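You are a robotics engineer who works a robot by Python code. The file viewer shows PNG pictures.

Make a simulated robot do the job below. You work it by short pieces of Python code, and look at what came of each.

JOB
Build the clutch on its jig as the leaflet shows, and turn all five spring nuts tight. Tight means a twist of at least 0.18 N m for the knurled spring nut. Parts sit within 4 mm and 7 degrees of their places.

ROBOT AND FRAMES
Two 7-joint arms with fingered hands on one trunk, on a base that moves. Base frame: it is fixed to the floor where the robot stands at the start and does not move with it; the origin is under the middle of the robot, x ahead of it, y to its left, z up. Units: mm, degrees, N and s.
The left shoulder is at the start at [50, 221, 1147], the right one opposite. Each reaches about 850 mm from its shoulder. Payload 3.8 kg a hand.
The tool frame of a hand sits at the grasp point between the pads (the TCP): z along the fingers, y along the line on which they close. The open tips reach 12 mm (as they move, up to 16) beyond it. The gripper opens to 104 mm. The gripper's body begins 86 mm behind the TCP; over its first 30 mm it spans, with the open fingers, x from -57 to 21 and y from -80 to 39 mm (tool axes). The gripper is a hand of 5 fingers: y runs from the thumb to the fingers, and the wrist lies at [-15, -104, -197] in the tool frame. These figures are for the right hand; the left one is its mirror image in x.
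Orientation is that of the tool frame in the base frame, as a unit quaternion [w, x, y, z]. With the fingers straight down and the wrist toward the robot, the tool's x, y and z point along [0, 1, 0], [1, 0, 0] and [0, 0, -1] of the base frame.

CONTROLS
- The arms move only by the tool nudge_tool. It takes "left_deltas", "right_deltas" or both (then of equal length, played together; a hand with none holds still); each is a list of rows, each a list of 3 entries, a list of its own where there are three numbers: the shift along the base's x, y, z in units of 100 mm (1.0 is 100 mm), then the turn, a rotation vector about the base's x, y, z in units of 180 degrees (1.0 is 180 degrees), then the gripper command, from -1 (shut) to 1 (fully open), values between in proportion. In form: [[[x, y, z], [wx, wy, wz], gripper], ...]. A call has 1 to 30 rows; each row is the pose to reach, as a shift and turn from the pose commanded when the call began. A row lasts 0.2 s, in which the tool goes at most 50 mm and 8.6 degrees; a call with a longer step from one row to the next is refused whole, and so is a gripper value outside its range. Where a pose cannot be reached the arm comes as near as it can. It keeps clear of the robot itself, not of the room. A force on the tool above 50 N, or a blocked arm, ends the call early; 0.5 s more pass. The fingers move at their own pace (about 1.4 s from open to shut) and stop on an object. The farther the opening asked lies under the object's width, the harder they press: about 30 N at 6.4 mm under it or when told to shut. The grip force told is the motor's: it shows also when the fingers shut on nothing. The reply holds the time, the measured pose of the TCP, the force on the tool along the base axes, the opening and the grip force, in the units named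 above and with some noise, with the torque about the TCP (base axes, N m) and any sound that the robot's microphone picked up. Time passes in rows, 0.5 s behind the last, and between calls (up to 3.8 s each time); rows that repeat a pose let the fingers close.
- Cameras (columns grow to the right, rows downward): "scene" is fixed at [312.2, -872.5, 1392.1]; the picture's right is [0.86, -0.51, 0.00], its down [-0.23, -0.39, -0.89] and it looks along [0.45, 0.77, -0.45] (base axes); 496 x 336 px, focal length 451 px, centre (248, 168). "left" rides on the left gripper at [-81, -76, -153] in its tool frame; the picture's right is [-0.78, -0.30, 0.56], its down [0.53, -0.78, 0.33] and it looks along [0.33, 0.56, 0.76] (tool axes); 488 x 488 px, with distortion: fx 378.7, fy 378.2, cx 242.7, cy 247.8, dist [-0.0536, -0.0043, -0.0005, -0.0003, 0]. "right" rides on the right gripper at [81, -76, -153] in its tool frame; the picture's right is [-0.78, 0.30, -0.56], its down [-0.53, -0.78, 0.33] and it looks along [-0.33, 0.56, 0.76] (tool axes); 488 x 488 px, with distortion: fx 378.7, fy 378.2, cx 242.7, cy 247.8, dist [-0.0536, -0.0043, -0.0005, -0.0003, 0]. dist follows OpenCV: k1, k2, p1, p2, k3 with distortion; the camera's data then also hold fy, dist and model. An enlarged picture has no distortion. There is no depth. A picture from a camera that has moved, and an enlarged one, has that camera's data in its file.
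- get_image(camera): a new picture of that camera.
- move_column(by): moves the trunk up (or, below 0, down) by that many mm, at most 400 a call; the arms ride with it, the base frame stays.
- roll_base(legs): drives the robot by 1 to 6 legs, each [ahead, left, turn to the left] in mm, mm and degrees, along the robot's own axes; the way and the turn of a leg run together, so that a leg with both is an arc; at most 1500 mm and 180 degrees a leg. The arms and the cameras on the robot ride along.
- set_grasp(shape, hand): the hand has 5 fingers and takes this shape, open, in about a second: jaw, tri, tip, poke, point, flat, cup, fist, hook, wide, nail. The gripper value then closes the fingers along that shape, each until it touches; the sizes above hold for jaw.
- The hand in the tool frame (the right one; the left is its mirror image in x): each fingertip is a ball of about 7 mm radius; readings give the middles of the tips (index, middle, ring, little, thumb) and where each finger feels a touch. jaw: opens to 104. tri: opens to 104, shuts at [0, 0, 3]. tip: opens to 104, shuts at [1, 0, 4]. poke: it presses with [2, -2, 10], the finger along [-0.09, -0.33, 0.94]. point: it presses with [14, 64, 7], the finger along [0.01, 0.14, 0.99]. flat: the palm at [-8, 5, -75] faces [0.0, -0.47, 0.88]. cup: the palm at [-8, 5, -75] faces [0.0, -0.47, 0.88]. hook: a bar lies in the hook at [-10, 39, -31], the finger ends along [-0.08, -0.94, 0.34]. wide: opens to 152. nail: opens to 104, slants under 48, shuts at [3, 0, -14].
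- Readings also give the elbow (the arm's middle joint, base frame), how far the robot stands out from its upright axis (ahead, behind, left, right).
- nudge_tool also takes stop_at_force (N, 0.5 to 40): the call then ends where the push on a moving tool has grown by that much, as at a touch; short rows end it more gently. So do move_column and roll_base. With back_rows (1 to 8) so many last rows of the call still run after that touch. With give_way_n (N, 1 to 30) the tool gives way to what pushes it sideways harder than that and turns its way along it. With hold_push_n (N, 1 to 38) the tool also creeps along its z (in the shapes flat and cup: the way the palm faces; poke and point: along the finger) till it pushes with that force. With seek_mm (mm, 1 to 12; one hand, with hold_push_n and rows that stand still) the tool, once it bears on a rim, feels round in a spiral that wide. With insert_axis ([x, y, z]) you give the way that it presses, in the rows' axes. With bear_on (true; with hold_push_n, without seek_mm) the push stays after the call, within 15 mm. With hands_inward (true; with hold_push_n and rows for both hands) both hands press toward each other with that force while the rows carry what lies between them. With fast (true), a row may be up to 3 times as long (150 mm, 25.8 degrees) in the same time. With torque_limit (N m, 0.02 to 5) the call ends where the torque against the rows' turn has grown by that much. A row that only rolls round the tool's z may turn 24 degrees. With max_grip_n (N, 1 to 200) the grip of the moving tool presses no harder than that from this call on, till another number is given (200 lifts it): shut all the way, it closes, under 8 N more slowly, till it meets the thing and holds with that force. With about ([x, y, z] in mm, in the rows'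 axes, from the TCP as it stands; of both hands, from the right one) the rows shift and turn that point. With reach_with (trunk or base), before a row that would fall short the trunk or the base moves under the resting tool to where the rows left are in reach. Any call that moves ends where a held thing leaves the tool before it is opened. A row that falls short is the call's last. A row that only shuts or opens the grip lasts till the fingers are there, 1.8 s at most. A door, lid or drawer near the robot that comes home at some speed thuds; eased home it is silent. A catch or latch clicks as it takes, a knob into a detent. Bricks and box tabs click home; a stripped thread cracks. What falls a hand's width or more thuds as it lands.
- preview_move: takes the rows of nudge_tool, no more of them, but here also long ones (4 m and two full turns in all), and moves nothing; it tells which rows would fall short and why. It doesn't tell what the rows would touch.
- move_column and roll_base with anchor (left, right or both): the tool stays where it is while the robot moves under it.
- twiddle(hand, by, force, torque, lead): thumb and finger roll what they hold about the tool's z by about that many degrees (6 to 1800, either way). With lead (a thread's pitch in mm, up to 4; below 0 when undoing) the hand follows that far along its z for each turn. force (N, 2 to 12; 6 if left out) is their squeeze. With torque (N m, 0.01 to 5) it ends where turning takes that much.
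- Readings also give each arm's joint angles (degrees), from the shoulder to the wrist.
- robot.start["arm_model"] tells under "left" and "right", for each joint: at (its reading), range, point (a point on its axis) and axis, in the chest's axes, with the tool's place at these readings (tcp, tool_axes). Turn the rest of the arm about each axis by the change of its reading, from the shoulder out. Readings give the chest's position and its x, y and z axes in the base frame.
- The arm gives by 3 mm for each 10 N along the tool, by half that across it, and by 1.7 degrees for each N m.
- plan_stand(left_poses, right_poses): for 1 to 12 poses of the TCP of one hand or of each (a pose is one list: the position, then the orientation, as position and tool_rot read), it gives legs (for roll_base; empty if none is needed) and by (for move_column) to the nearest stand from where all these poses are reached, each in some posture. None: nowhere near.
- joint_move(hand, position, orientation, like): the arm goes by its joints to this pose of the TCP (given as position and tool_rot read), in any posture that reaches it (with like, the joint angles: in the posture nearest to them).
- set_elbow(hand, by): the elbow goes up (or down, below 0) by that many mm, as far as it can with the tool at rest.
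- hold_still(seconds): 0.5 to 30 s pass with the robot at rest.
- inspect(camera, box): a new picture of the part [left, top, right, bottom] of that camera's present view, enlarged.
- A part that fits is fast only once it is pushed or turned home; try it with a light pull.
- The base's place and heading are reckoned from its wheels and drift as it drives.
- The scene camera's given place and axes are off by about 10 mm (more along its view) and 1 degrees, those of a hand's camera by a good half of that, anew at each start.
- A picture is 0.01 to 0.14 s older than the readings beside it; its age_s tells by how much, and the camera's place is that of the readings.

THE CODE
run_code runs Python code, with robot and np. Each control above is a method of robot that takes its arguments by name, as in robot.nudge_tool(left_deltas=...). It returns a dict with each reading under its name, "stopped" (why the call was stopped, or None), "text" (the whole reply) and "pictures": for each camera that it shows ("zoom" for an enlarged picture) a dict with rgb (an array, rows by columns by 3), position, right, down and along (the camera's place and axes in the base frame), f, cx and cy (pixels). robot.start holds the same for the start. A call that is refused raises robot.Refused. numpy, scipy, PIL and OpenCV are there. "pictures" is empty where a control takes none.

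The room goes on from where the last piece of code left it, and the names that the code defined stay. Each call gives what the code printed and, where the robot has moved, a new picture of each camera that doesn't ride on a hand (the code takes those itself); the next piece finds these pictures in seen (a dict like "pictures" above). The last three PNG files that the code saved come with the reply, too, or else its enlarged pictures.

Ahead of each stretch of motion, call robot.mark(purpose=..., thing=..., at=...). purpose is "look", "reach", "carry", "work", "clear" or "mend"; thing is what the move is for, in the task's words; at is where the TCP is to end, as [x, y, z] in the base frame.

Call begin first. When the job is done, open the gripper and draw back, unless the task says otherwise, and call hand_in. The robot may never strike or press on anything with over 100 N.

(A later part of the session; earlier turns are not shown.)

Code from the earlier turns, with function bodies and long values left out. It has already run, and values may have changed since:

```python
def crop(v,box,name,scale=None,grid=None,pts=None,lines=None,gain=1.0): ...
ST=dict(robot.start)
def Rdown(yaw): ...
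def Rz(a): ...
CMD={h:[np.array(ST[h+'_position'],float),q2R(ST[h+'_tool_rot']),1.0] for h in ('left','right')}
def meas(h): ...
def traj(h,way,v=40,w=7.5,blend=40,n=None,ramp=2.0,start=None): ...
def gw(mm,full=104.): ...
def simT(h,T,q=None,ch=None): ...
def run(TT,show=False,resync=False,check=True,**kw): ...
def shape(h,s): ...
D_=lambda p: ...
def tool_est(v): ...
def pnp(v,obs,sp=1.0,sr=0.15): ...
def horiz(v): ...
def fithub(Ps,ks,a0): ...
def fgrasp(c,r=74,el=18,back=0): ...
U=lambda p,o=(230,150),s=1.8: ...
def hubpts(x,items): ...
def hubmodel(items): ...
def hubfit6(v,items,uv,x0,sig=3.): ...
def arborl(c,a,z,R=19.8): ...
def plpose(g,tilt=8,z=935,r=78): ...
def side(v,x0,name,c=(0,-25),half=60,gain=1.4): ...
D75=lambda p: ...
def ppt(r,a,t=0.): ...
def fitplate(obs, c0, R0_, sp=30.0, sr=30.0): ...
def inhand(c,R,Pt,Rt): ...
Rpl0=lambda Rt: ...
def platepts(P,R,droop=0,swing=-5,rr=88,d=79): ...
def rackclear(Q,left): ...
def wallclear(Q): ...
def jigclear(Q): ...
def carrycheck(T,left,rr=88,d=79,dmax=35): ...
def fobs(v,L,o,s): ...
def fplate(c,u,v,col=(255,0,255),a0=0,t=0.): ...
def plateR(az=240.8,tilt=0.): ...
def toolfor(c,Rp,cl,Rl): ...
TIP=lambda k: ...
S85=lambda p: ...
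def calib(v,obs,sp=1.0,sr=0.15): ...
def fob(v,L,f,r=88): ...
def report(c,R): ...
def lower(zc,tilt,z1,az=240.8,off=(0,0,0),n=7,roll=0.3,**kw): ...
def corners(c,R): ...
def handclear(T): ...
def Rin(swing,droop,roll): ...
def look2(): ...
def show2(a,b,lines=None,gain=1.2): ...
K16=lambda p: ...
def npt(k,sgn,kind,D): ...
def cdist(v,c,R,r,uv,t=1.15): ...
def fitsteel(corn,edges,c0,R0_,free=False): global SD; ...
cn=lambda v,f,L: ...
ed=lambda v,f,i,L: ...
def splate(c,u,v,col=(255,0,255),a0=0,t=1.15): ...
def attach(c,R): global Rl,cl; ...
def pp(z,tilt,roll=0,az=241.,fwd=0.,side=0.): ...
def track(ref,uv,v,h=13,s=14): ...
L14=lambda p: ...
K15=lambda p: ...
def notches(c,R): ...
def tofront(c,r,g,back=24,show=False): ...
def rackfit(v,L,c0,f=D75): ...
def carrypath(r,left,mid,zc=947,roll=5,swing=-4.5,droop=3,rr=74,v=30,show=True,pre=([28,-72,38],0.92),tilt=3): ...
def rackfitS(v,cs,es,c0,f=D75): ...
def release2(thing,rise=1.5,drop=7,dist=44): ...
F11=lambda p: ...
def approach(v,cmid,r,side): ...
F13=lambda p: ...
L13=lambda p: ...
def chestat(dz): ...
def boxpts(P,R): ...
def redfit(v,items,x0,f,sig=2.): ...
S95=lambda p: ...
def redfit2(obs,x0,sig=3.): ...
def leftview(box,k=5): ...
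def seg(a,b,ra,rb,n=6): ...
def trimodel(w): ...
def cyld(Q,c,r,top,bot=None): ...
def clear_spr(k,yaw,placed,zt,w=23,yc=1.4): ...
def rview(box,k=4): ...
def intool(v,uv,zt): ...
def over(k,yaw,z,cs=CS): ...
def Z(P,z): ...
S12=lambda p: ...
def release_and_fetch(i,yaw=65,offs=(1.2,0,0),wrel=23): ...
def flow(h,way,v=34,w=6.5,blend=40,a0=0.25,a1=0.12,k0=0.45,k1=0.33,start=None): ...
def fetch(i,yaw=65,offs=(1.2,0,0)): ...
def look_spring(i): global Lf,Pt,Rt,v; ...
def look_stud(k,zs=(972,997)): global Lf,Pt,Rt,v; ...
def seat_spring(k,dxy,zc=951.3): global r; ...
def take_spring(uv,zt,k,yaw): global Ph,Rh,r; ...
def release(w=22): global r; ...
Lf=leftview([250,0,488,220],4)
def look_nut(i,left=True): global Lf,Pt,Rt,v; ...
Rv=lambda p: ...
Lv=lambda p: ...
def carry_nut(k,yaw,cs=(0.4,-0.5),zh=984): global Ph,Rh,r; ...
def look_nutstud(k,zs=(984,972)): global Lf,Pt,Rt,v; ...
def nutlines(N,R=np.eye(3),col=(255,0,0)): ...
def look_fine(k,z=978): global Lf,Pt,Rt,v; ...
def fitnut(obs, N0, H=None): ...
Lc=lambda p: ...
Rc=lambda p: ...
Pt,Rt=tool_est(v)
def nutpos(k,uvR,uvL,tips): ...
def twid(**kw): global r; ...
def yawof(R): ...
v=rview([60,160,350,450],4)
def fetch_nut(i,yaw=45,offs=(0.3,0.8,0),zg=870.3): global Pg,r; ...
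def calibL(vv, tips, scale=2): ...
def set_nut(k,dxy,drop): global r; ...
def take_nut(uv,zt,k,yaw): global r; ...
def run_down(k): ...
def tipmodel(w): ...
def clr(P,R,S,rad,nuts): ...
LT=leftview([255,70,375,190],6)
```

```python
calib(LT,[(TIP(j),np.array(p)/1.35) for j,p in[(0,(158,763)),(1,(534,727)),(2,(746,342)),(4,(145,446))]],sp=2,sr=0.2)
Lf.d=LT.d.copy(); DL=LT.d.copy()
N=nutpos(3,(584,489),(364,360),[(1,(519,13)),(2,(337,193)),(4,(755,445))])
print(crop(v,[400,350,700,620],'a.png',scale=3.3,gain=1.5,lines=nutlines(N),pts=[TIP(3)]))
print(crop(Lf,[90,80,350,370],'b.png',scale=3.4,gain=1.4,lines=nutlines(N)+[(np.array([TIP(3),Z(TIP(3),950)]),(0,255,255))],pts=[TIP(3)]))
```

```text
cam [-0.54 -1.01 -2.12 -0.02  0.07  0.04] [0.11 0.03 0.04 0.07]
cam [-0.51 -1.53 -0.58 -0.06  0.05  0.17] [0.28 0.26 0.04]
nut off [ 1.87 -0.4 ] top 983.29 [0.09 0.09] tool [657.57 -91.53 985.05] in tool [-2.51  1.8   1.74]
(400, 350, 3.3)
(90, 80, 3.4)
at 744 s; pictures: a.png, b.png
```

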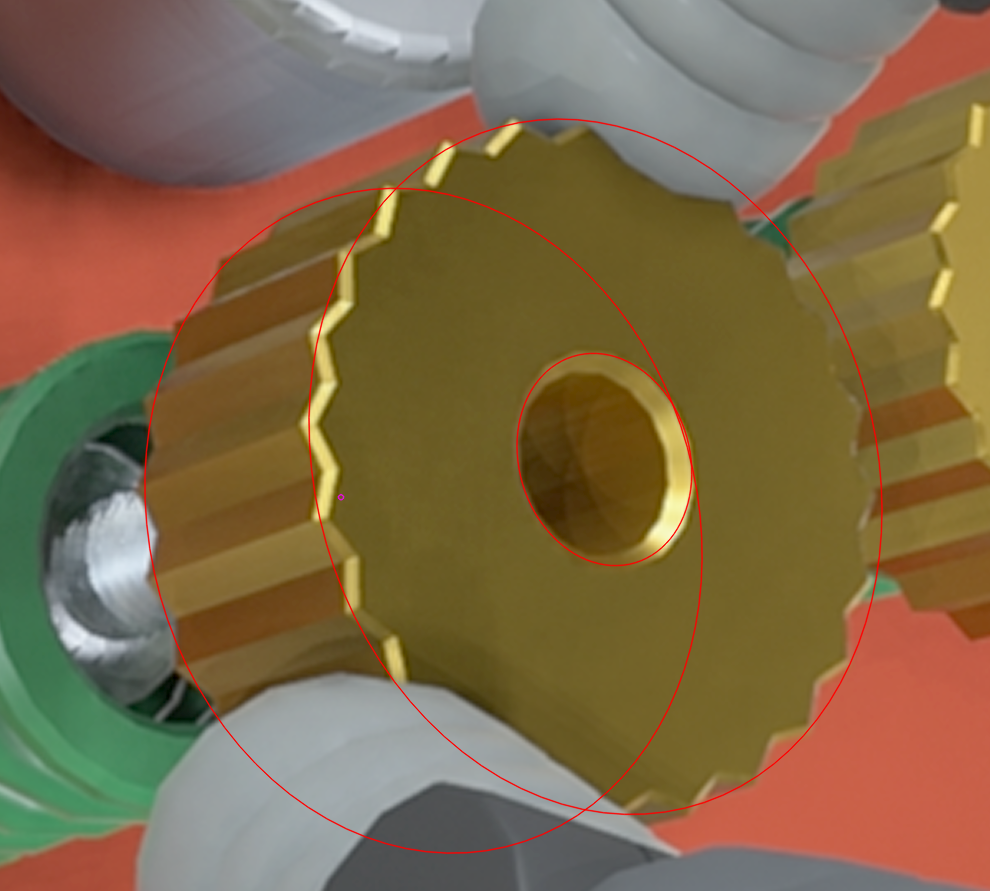

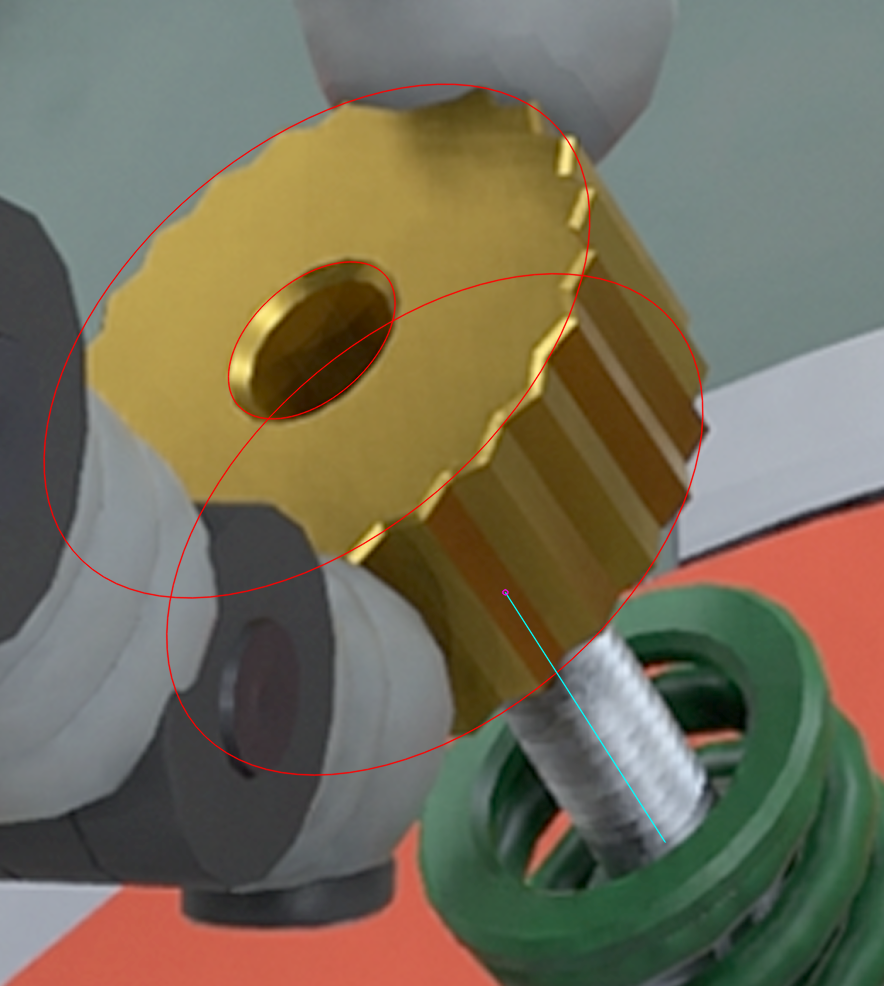

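```python
set_nut(3,(-2.1,0.4),11.7)
```

```text
> right_touch: [[0.6, 13.0, 3.7], -, -, -, [0.6, -12.2, 2.7]]
  > stopped in row 14 (right hand): the force on the tool changed by as much as was asked; the commanded pose now lies on the row's line, as far along as the tool got
STOPPED: stopped in row 14 (right hand): the force on the tool changed by as much as was asked; the commanded pose now lies on the row's line, as far along as the tool got
right t=747.4 P [655.  -90.  977.3] cmd [655.  -90.  977.3] dang 0.0 F [-1.2, 0.0, -1.1] M [-0.03, 0.03, -0.02] w 16.5 gf 4.9 q [60, 22, -38, 89, 80, -95, -45]
[[-0.6, 15.1, 4.1], [-8.2, -3.1, -55.5], [-25.1, -5.2, -62.6], [-37.2, -5.8, -69.1], [1.3, -15.9, 3.6]] [[0.6, 13.0, 3.7], None, None, None, [0.6, -12.2, 2.7]]
[655.45 -89.23 977.31] 0.27479395248049815
(0, 0, 1.0)
(0, 0, 2)
at 747 s; pictures: scene, a.png, b.png
```

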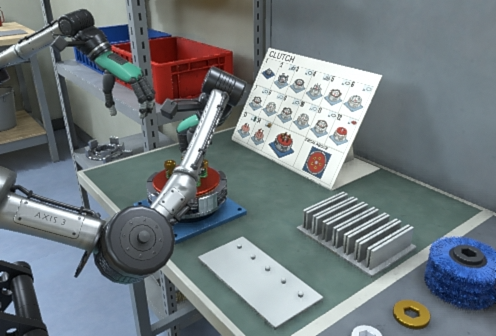

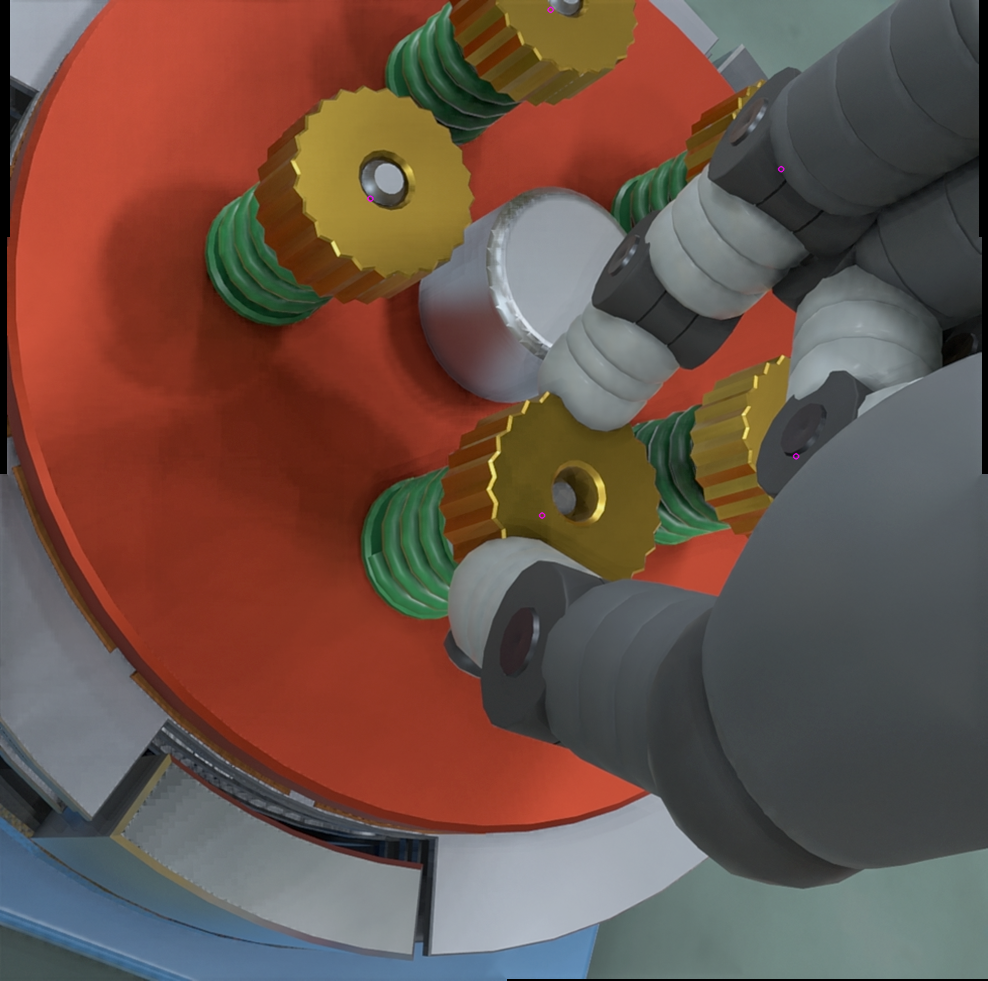

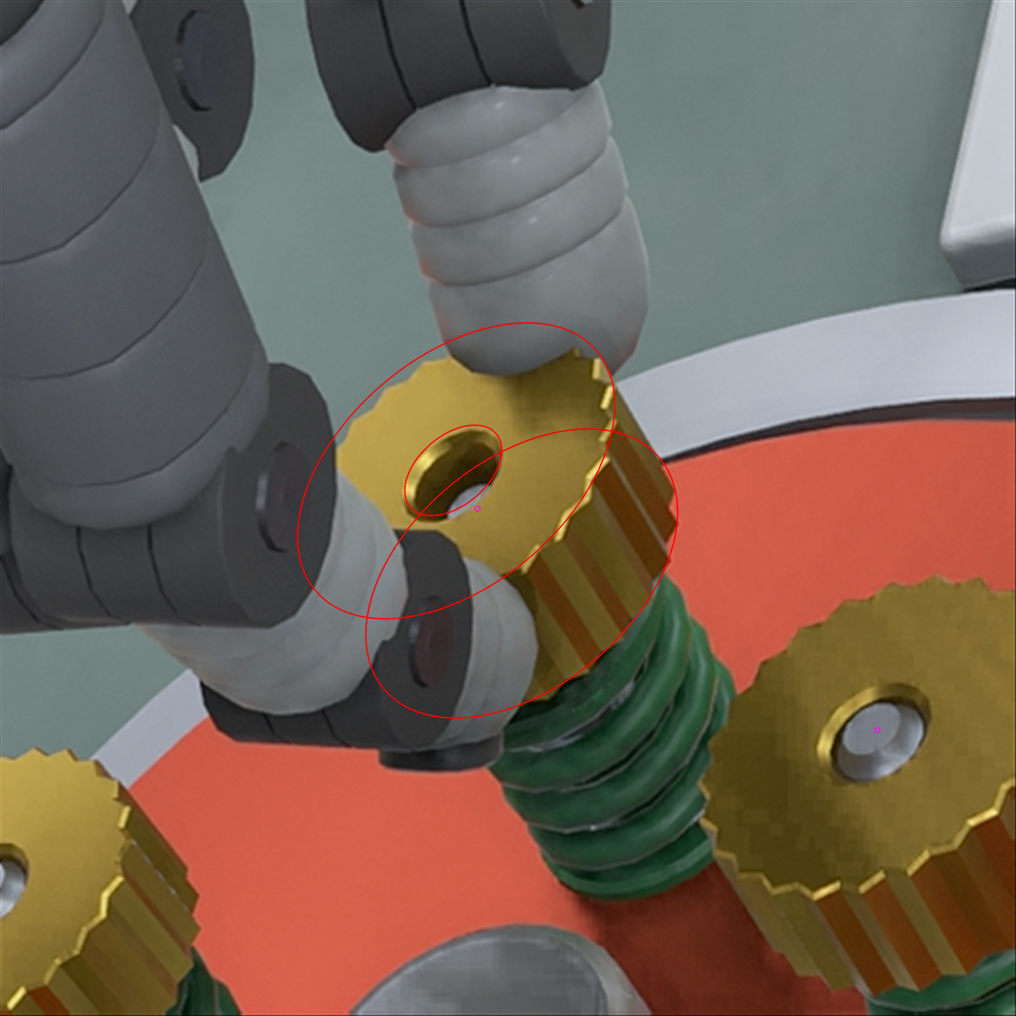

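```python
robot.mark(purpose='work',thing='spring nut',at=[float(TIP(3)[0]),float(TIP(3)[1]),968.])
P0,R0,g0=CMD['right']; P1=P0+np.array([1.3,0.0,-4.0])
T=[(P0,R0,gw(30)),(P0+(P1-P0)*0.3,R0,gw(30)),(P0+(P1-P0)*0.75,R0,gw(30)),(P1,R0,gw(30))]
r=run({'right':T},max_grip_n=8); print(ST['right_fingertips'],r.get('right_touch'))
look_fine(3,971.6)
```

```text
right t=749.2 P [657.3 -90.4 974.6] cmd [656.3 -90.  973.3] dang 0.0 F [-0.6, -0.3, -1.1] M [0.02, -0.02, -0.03] w 27.5 gf 0.0 q [60, 22, -38, 88, 80, -95, -46]
[[0.3, 22.2, 4.1], [-8.9, -4.5, -46.8], [-24.5, -6.9, -56.5], [-37.3, -8.0, -61.9], [0.2, -22.9, 3.0]] None
[657.39 -89.69 974.  ] 0.3060768129348825
(0, 0, 1.0)
(0, 0, 2)
at 749 s; pictures: scene, a.png, b.png
```

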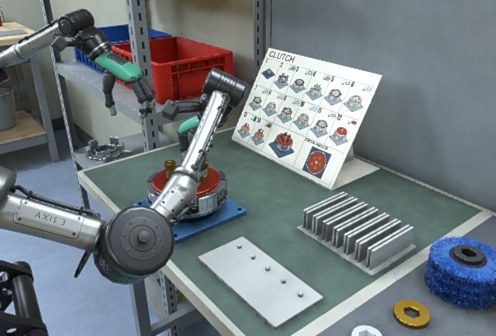

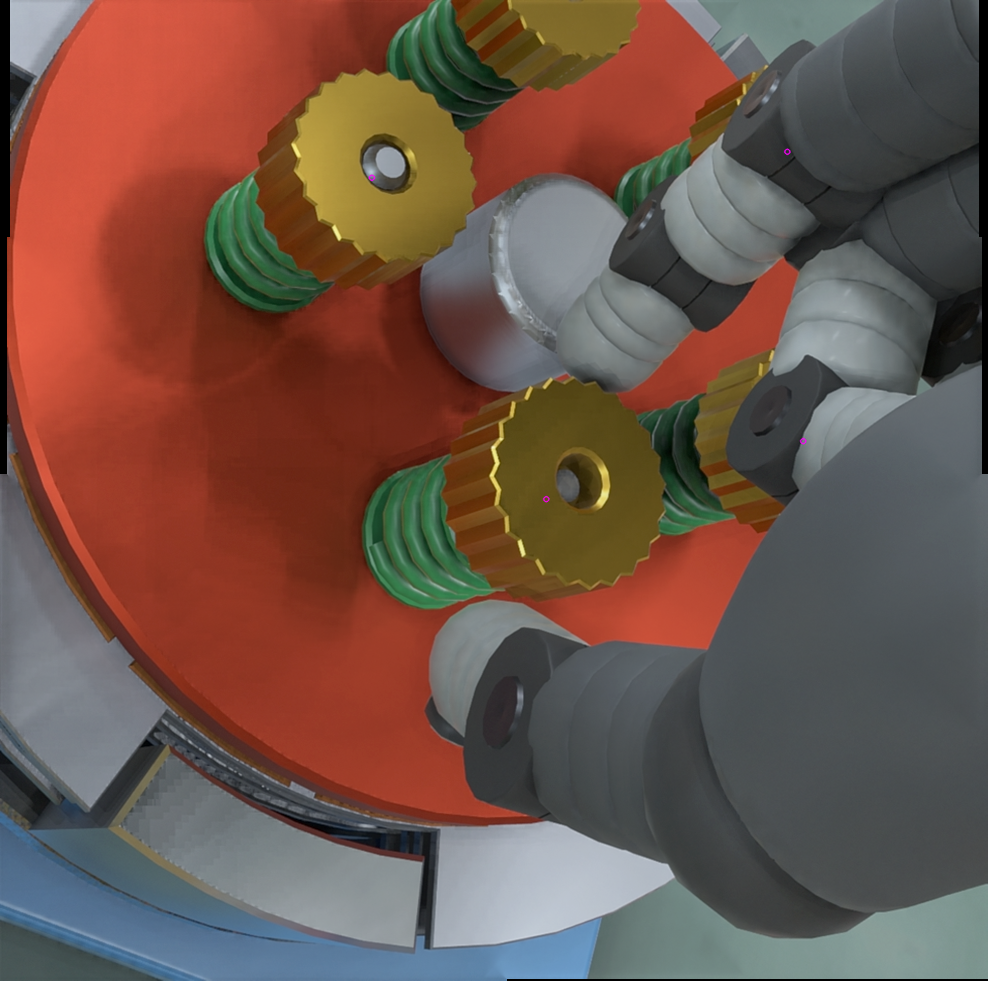

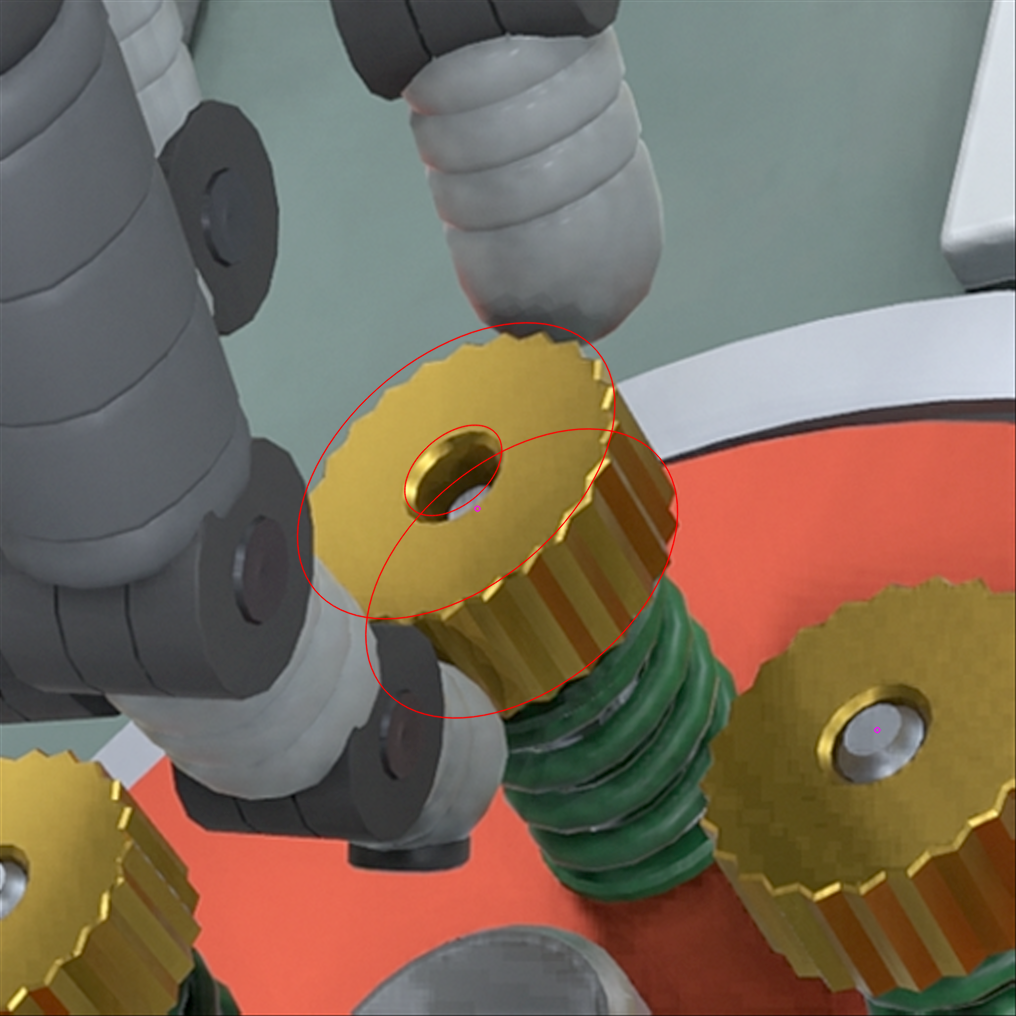

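```python
twid(by=1300,force=8,torque=0.09,lead=1.7)
look_fine(3,967.0)
```

```text
> left_mean force: [-0.1, -0.05, -0.06]
  > right_mean force: [-0.29, 0.87, 0.21]
  > fingers rolled: 1139.0
  > strokes: 25
right t=801.0 P [656.8 -88.6 968.2] cmd [656.8 -88.6 968.2] dang 0.0 F [0.5, -0.1, 0.8] M [0.0, -0.02, 0.01] w 30.4 gf 0.0 q [60, 22, -38, 88, 80, -94, -46]
the twist at the wrist rose to the torque asked for [[0.3, 22.2, 4.1], [-8.4, -3.0, -51.6], [-25.1, -6.2, -58.0], [-36.3, -6.4, -64.8], [1.1, -22.0, 3.5]]
[655.68 -90.87 968.12] 0.35928360280520477
(0, 0, 1.0)
(0, 0, 2)
at 801 s; pictures: scene, a.png, b.png
```

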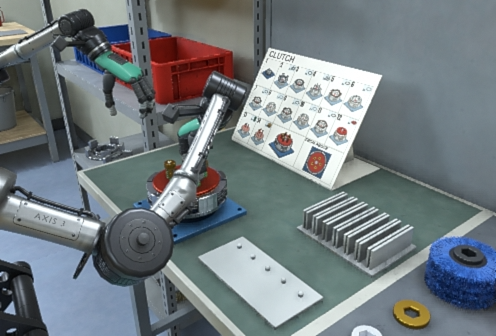

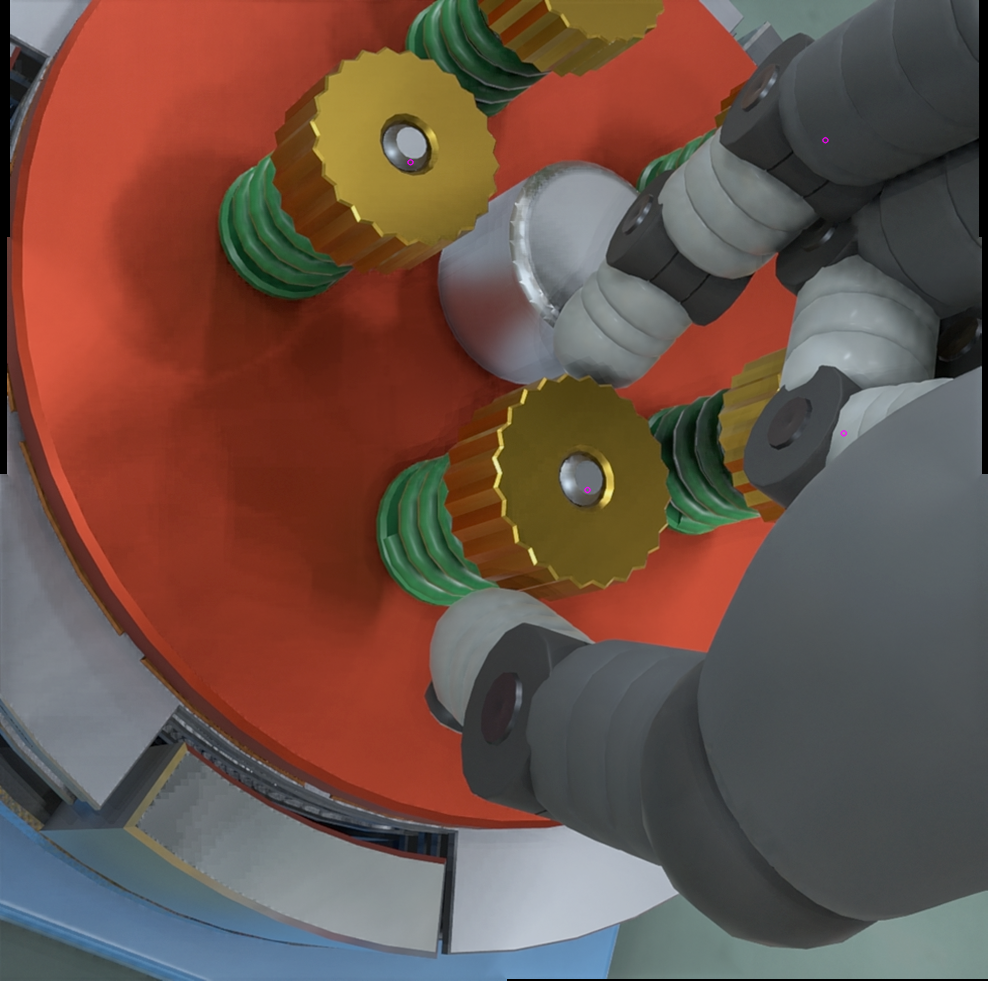

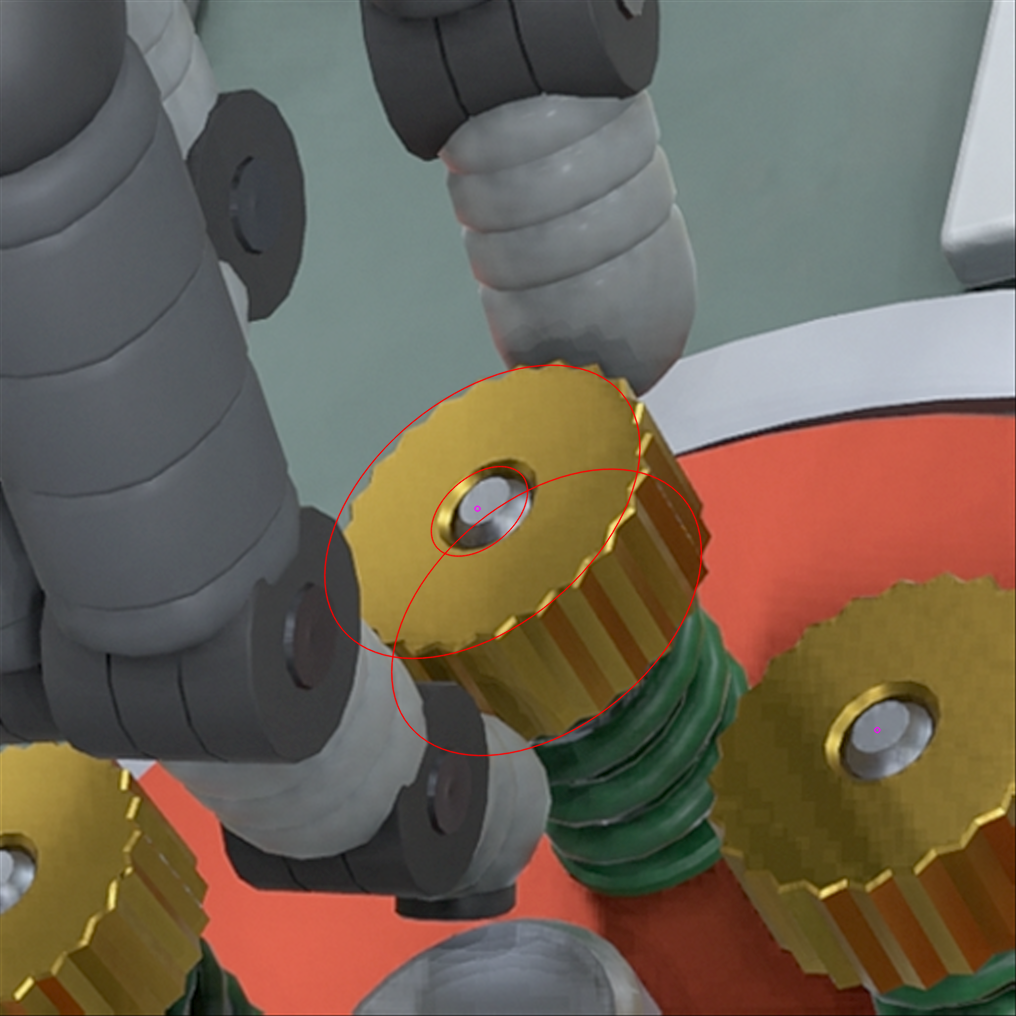

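```python
def clear_nut(k,yaw,w,yc=1.2,zt=966.7,xc=0,ex=True):
    R=Rdown(yaw); P=Z(TIP(k),zt)-R@np.array([xc,yc,0])
    S,rad=trimodel(w); Q=P+S@R.T
    d=[(cyld(Q,TIP(j),12.7,969,957.3)-rad).min() for j in range(5) if j!=k]
    return min(d)
ys=list(range(-20,150,10))
print('         ',' '.join('%3d'%y for y in ys))
for k in range(5):
    for w in(30,20): print('%3d w=%d '%(61+72*k,w),' '.join('%3d'%round(clear_nut(k,y,w)) for y in ys))
# reach
for k in range(5):
    out=[]
    for y in ys:
        T=traj('right',[(Z(CMD['right'][0],990),None,None),(Z(TIP(k),990),Rdown(y),None),(Z(TIP(k),966),None,None)])
        w,mm,mj,Q=simT('right',T); out.append(int(mm) if w<1 else -1)
    print('%3d reach'%(61+72*k),' '.join('%3d'%x for x in out))
```

```text
-20 -10   0  10  20  30  40  50  60  70  80  90 100 110 120 130 140
 61 w=30    2   0  -2  -3  -2   1   5   9  14  12   7   3  -1  -3  -3  -2   2
 61 w=20    3   4   2   1   2   4   7  10  14  13   9   6   3   2   1   2   4
133 w=30   -3  -4  -2  -4  -5  -5  -3   1   1  -2  -3  -2   0   4   8  13  13
133 w=20    0   0   2   0  -2  -2  -1   2   4   2   1   2   3   6  10  13  14
205 w=30   -5  -6  -4  -1   4   4   0  -3  -4  -2  -3  -5  -5  -4   0   1  -2
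205 w=20   -2  -2  -2   1   4   5   2   1   0   1   0  -2  -2  -1   2   5   2
277 w=30   -3   0   1  -2  -4  -3  -2  -5  -6  -5  -2   3   5   1  -2  -4  -3
277 w=20    2   3   3   1   0   1   1  -1  -2  -2   0   4   6   3   1   0   1
349 w=30   10  15  11   6   2  -1  -3  -3  -1   2  -1  -3  -3  -2  -4  -6  -5
349 w=20   11  15  12   8   5   3   1   1   3   4   1   0   1   2  -1  -2  -2
 61 reach   6  11  16  21  21  21  21  21  21  21  21  21  21  20  17  13   9
133 reach   2   6  12  17  21  21  21  21  21  21  21  21  21  20  18  15  11
205 reach   2   6  12  18  21  21  21  21  21  21  21  21  21  18  16  13  10
277 reach   6  11  17  21  21  21  21  21  21  21  21  21  20  17  14  11   7
349 reach   9  13  19  21  21  21  21  21  21  21  21  21  21  18  15  11   7
at 801 s; pictures: none, as the robot has not moved
```

```python
CMD['right'][0]=(CMD['right'][0]+Pt)/2
P0,R0,g0=CMD['right']
robot.mark(purpose='clear',thing='spring nut',at=[float(P0[0]),float(P0[1]),998.])
r=run({'right':flow('right',[(Z(P0,985),None,None),(Z(P0,998),None,gw(60))],v=14,blend=3,a0=0.35,a1=0.4)},max_grip_n=8)
shape('right','tri')
def nutpose(k,yaw,z=966.7,xc=-0.5,yc=2.2):
    R=Rdown(yaw); return Z(TIP(k),z)-R@np.array([xc,yc,0]),R
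Pg,Rh=nutpose(1,130)
robot.mark(purpose='reach',thing='spring nut',at=[float(x) for x in Pg])
T=flow('right',[(Z(Pg,997),Rh,gw(31)),(Z(Pg,982),None,gw(30))],v=16,w=6,blend=8,a0=0.5,a1=0.3)
print([(int(p[2]),round((g+1)*52)) for p,_,g in T])
r=run({'right':T+[T[-1]]},max_grip_n=8); print(ST['right_fingertips'],r.get('right_touch'))
look_fine(1,967.0)
```

```text
right t=802.4 P [657.6 -88.8 997. ] cmd [656.24 -89.73 998.  ] dang 0.0 F [0.2, -0.5, 0.6] M [0.03, 0.0, 0.01] w 57.3 gf 0.0 q [63, 22, -37, 88, 81, -97, -44]
right t=803.2 P [657.7 -89.1 996.7] cmd [656.24 -89.73 998.  ] dang 0.0 F [-0.8, 0.9, -0.2] M [0.03, 0.0, -0.04] w 101.5 gf 0.1 q [63, 22, -37, 88, 81, -97, -44]
[[7.7, 56.9, 3.5], [-9.6, 54.6, 3.8], [-25.1, -6.6, -55.7], [-35.8, -9.1, -61.9], [0.2, -59.6, 2.0]]
[(997, 97), (997, 86), (997, 74), (997, 62), (997, 50), (997, 40), (994, 32), (987, 30), (982, 30)]
right t=805.8 P [628.4 -25.5 980.8] cmd [628.51 -25.61 982.  ] dang 0.4 F [-0.1, -0.1, -0.2] M [0.02, -0.01, -0.02] w 29.5 gf 0.0 q [76, 14, -57, 73, 98, -100, -72]
[[7.5, 22.2, 3.8], [-9.0, 21.6, 4.2], [-24.5, -7.2, -54.8], [-36.2, -8.4, -61.6], [0.0, -22.6, 2.9]] None
[629.81 -24.51 982.54] 0.2546388525011317
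(0, 0, 1.0)
(0, 0, 2)
at 806 s; pictures: scene, a.png, b.png
```

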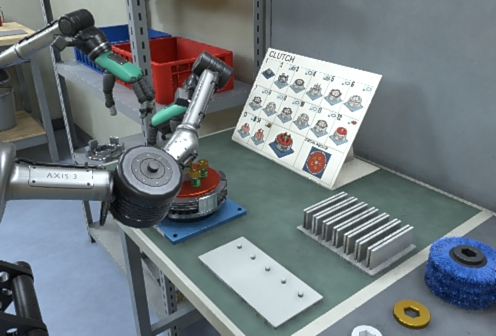

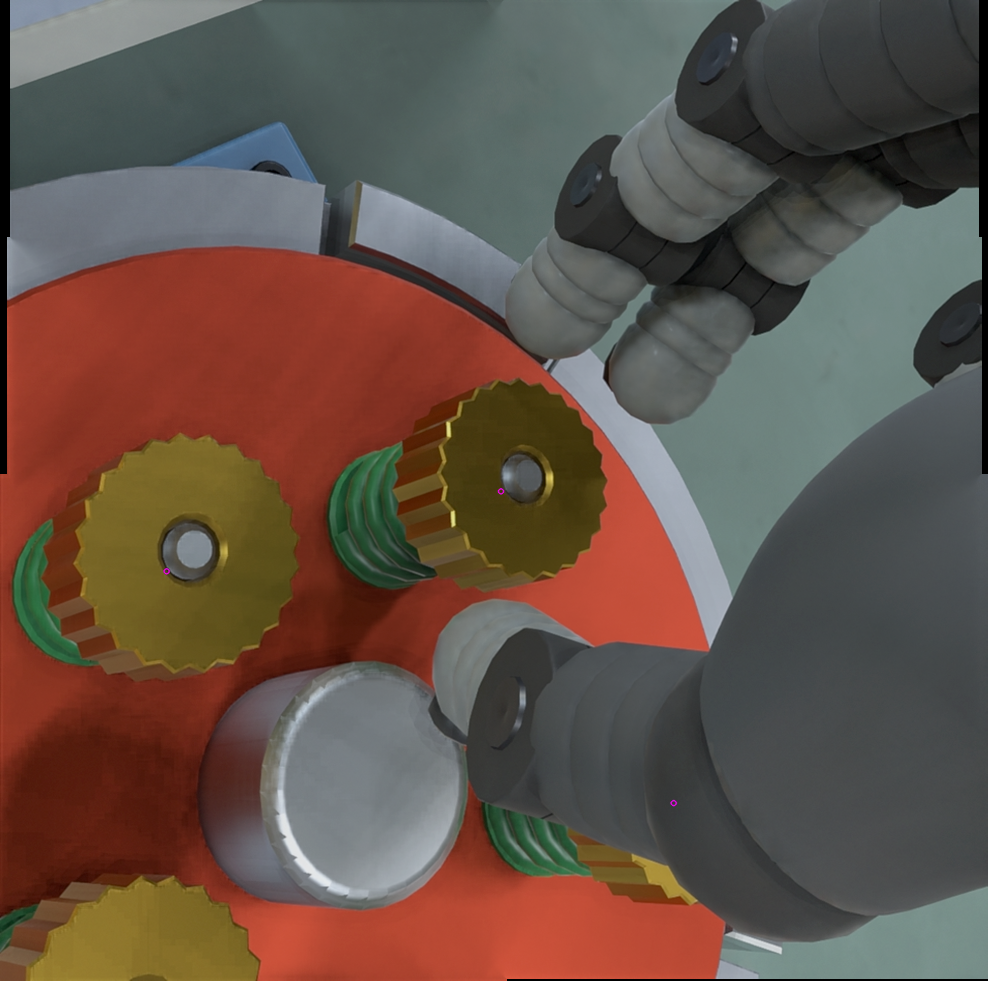

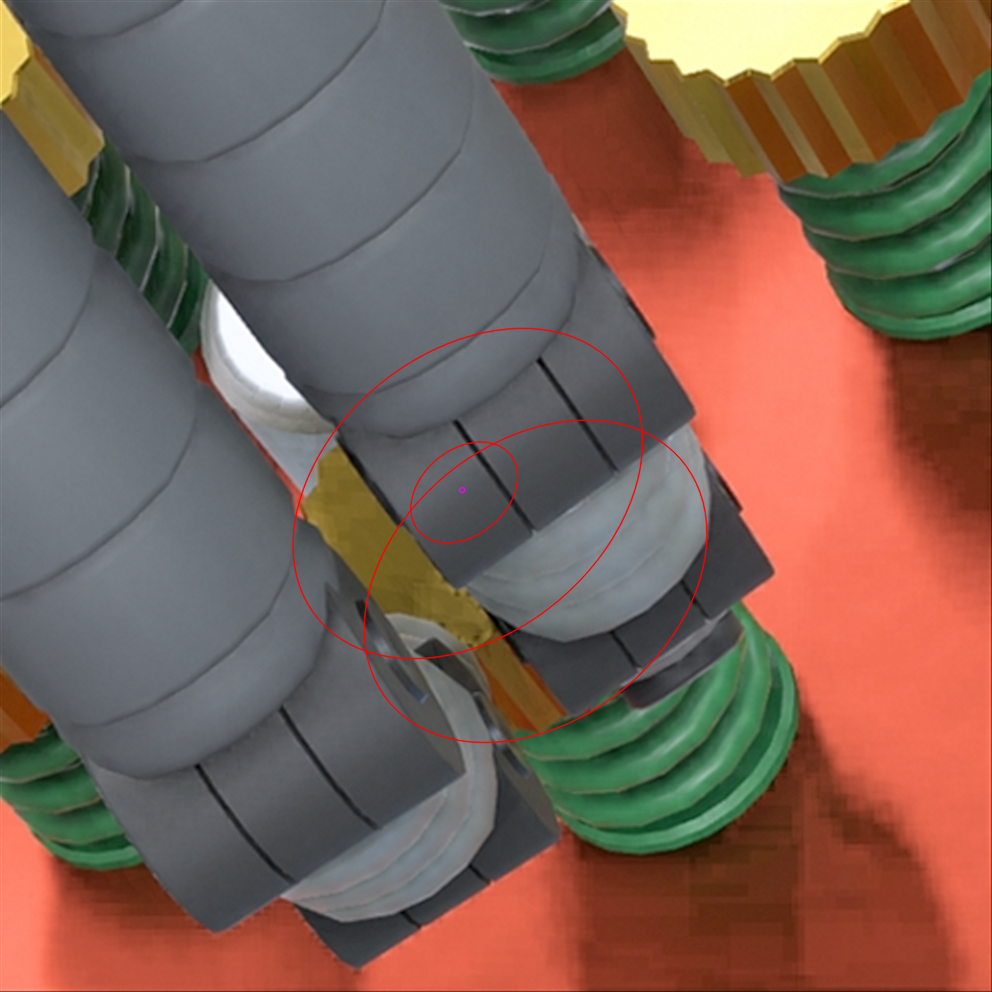

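```python
BIAS=np.array([-1.3,1.6,0])
def nut_in_tool(k,tips):
    calib(v,[(TIP(j),np.array(p)) for j,p in tips],sp=4,sr=0.15)
    Pt,Rt=tool_est(v); q=Rt.T@(Z(TIP(k),967.0)-Pt)-BIAS; print('tool',Pt,'nut top in tool',q); return q
q=nut_in_tool(1,[(1,(527,476)),(2,(195,550))])
print(np.linalg.norm(intool(v,(527,476),12.4)-intool(v,(195,550),12.4)), intool(v,(527,476),12.4)-BIAS)
```

```text
cam [ 0.83 -2.63 -2.9  -0.01 -0.    0.14] [0.17 0.16]
tool [630.38 -27.14 979.62] nut top in tool [ 1.29  3.   12.61]
44.684718903104574 [ 1.14  2.92 12.4 ]
at 806 s; pictures: none, as the robot has not moved
```

```python
GOAL=np.array([-0.7,1.0,-2.3])
def down_on(q,gain=1.1):
    global r
    P0,R0,g0=CMD['right']; d=R0@(q-GOAL); d[:2]*=gain
    T=flow('right',[(P0+[d[0],d[1],-4],None,None),(P0+d,None,None)],v=5,blend=1.5,a0=0.6,a1=0.4)
    r=run({'right':T+[T[-1]]},stop_at_force=5); print(ST['right_fingertips'],r.get('right_touch'))
down_on(q)
look_fine(1,967.0)
```

```text
right t=807.1 P [627.2 -24.7 968.3] cmd [625.42 -25.33 967.09] dang 0.4 F [0.2, -0.7, 1.3] M [-0.03, 0.0, 0.0] w 29.5 gf 0.0 q [74, 14, -57, 74, 97, -99, -72]
[[7.5, 22.2, 3.8], [-9.0, 21.6, 4.2], [-24.5, -7.2, -54.8], [-36.8, -8.2, -62.3], [0.0, -22.6, 2.9]] None
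[628.33 -25.   967.61] 0.40842065200172883
(0, 0, 1.0)
(0, 0, 2)
at 816 s; pictures: scene, a.png, b.png
```

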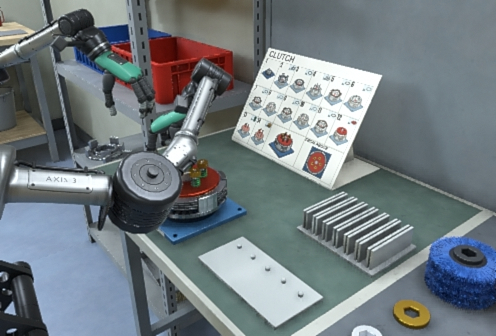

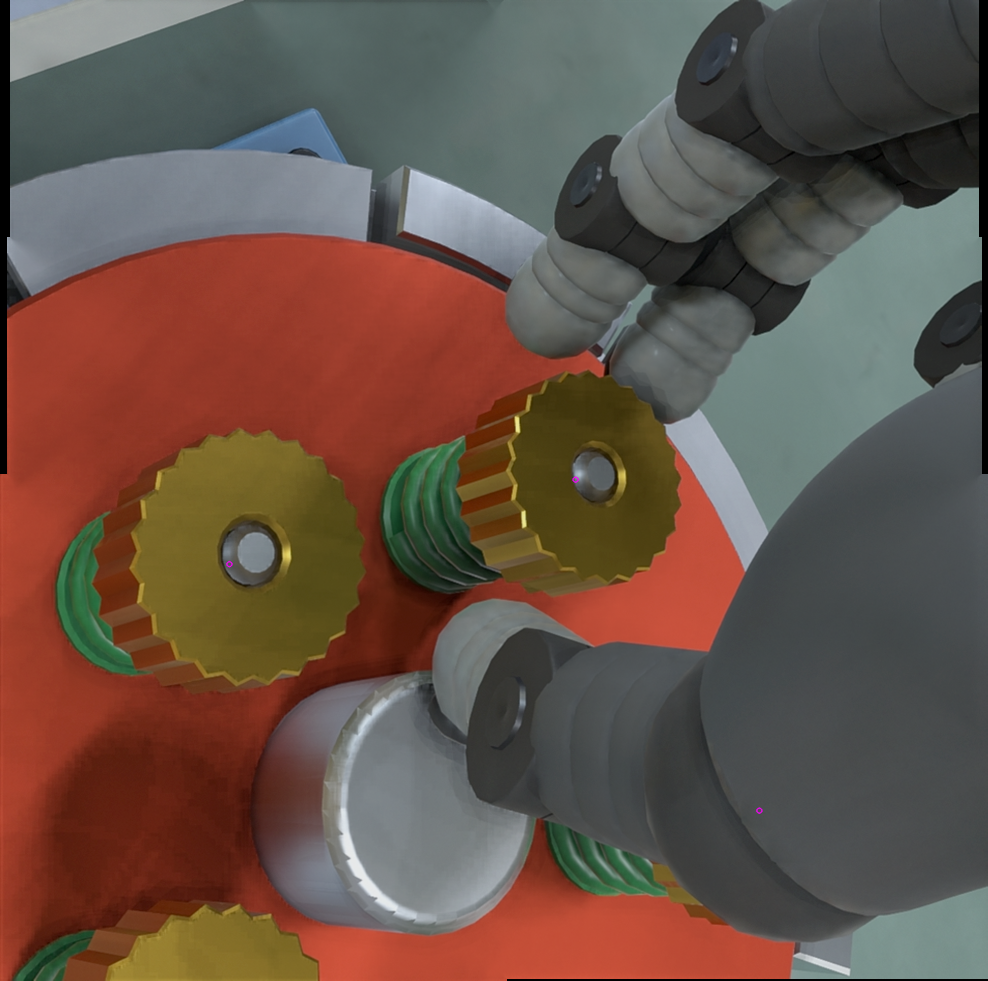

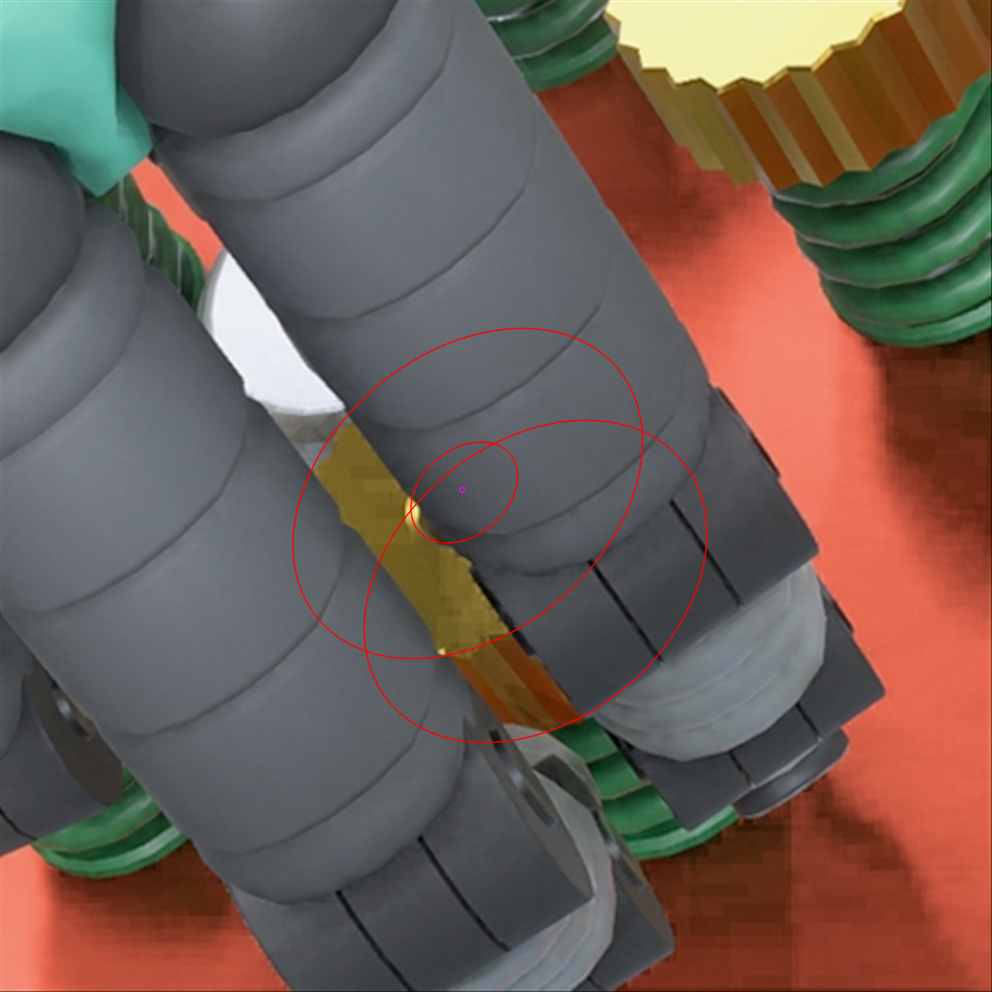

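```python
q=nut_in_tool(1,[(1,(600,473)),(2,(256,551))])
vz0=rview([215,282,297,364],6); print(crop(vz0,[0,0,vz0.img.shape[1],vz0.img.shape[0]],'c.png',scale=2,gain=1.3))
```

```text
cam [ 0.12 -2.13 -2.25 -0.01 -0.    0.19] [0.24 0.23]
tool [628.08 -27.11 965.34] nut top in tool [-0.5   1.46 -1.67]
(0, 0, 2)
at 823 s; pictures: c.png
```

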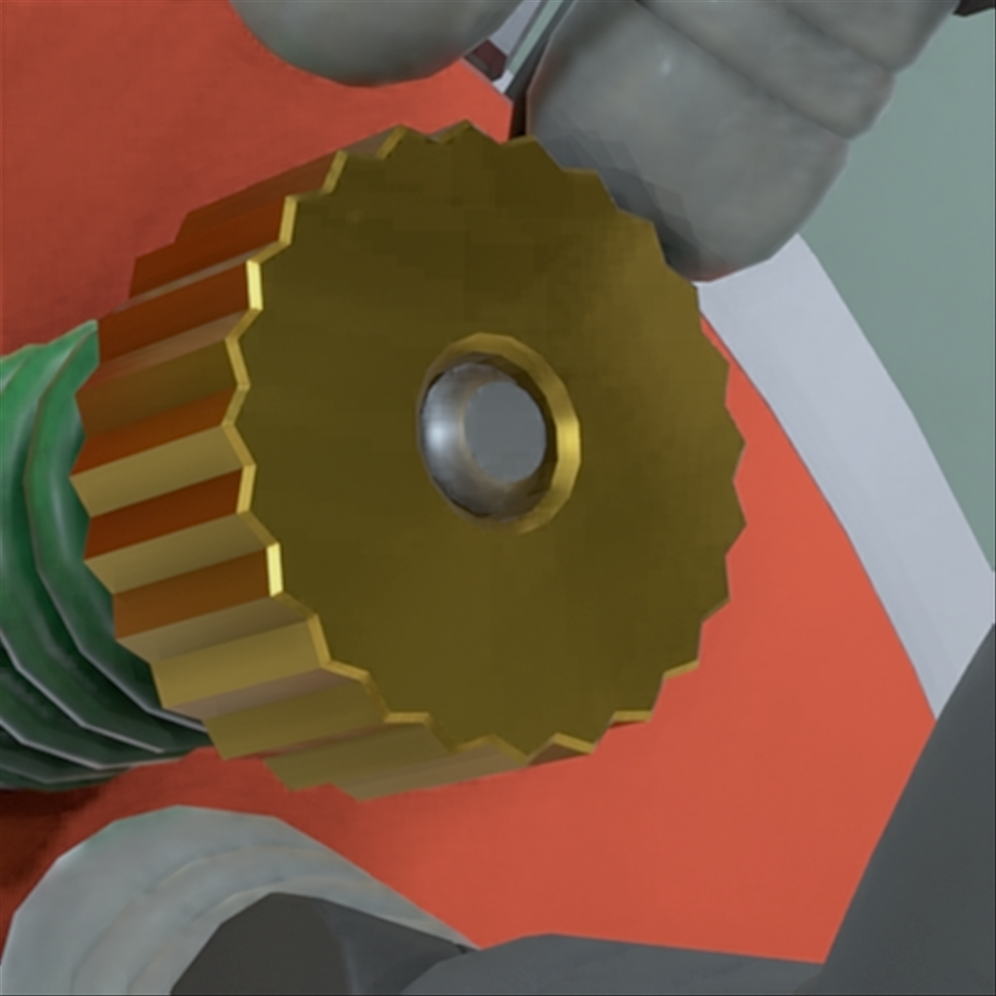

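```python
def tighten(yaw0,q,N=18,lim=0.24,step=3,n=11,side=0.0):
    global r
    P0,R0,g0=CMD['right']; c=P0+R0@np.array([q[0],q[1],0])
    robot.mark(purpose='work',thing='spring nut',at=[float(x) for x in P0])
    T=[(P0,R0,-1)]*2
    for j in range(n):
        M=Rz(-step*(j+1)); R=M@R0; T.append((c+M@(P0-c)+R[:,0]*side*(j+1)/n,R,-1))
    r=run({'right':T},torque_limit=lim,stop_at_force=14,max_grip_n=N)
    print(ST['right_fingertips'],r.get('right_touch')); print('turned',yaw0-yawof(meas('right')[1]),'Mz',ST['right_moment'][2])
tighten(130,q)
```

```text
> right_touch: [[4.4, 8.0, 2.1], [-9.1, 13.0, 3.1], -, -, [3.7, -9.3, 2.1]]
right t=828.2 P [621.1 -24.6 966.3] cmd [624.55 -25.4  967.09] dang 0.6 F [-8.1, -1.3, -0.1] M [0.01, 0.0, 0.07] w 17.4 gf 18.2 q [69, 24, -56, 93, 88, -82, -39]
[[8.4, 10.7, 1.8], [-9.5, 17.2, 2.5], [-25.6, -4.5, -65.9], [-36.5, -5.9, -69.8], [7.4, -12.2, 2.6]] [[4.4, 8.0, 2.1], [-9.1, 13.0, 3.1], None, None, [3.7, -9.3, 2.1]]
turned 32.43281195530761 Mz 0.07
at 828 s; pictures: scene
```

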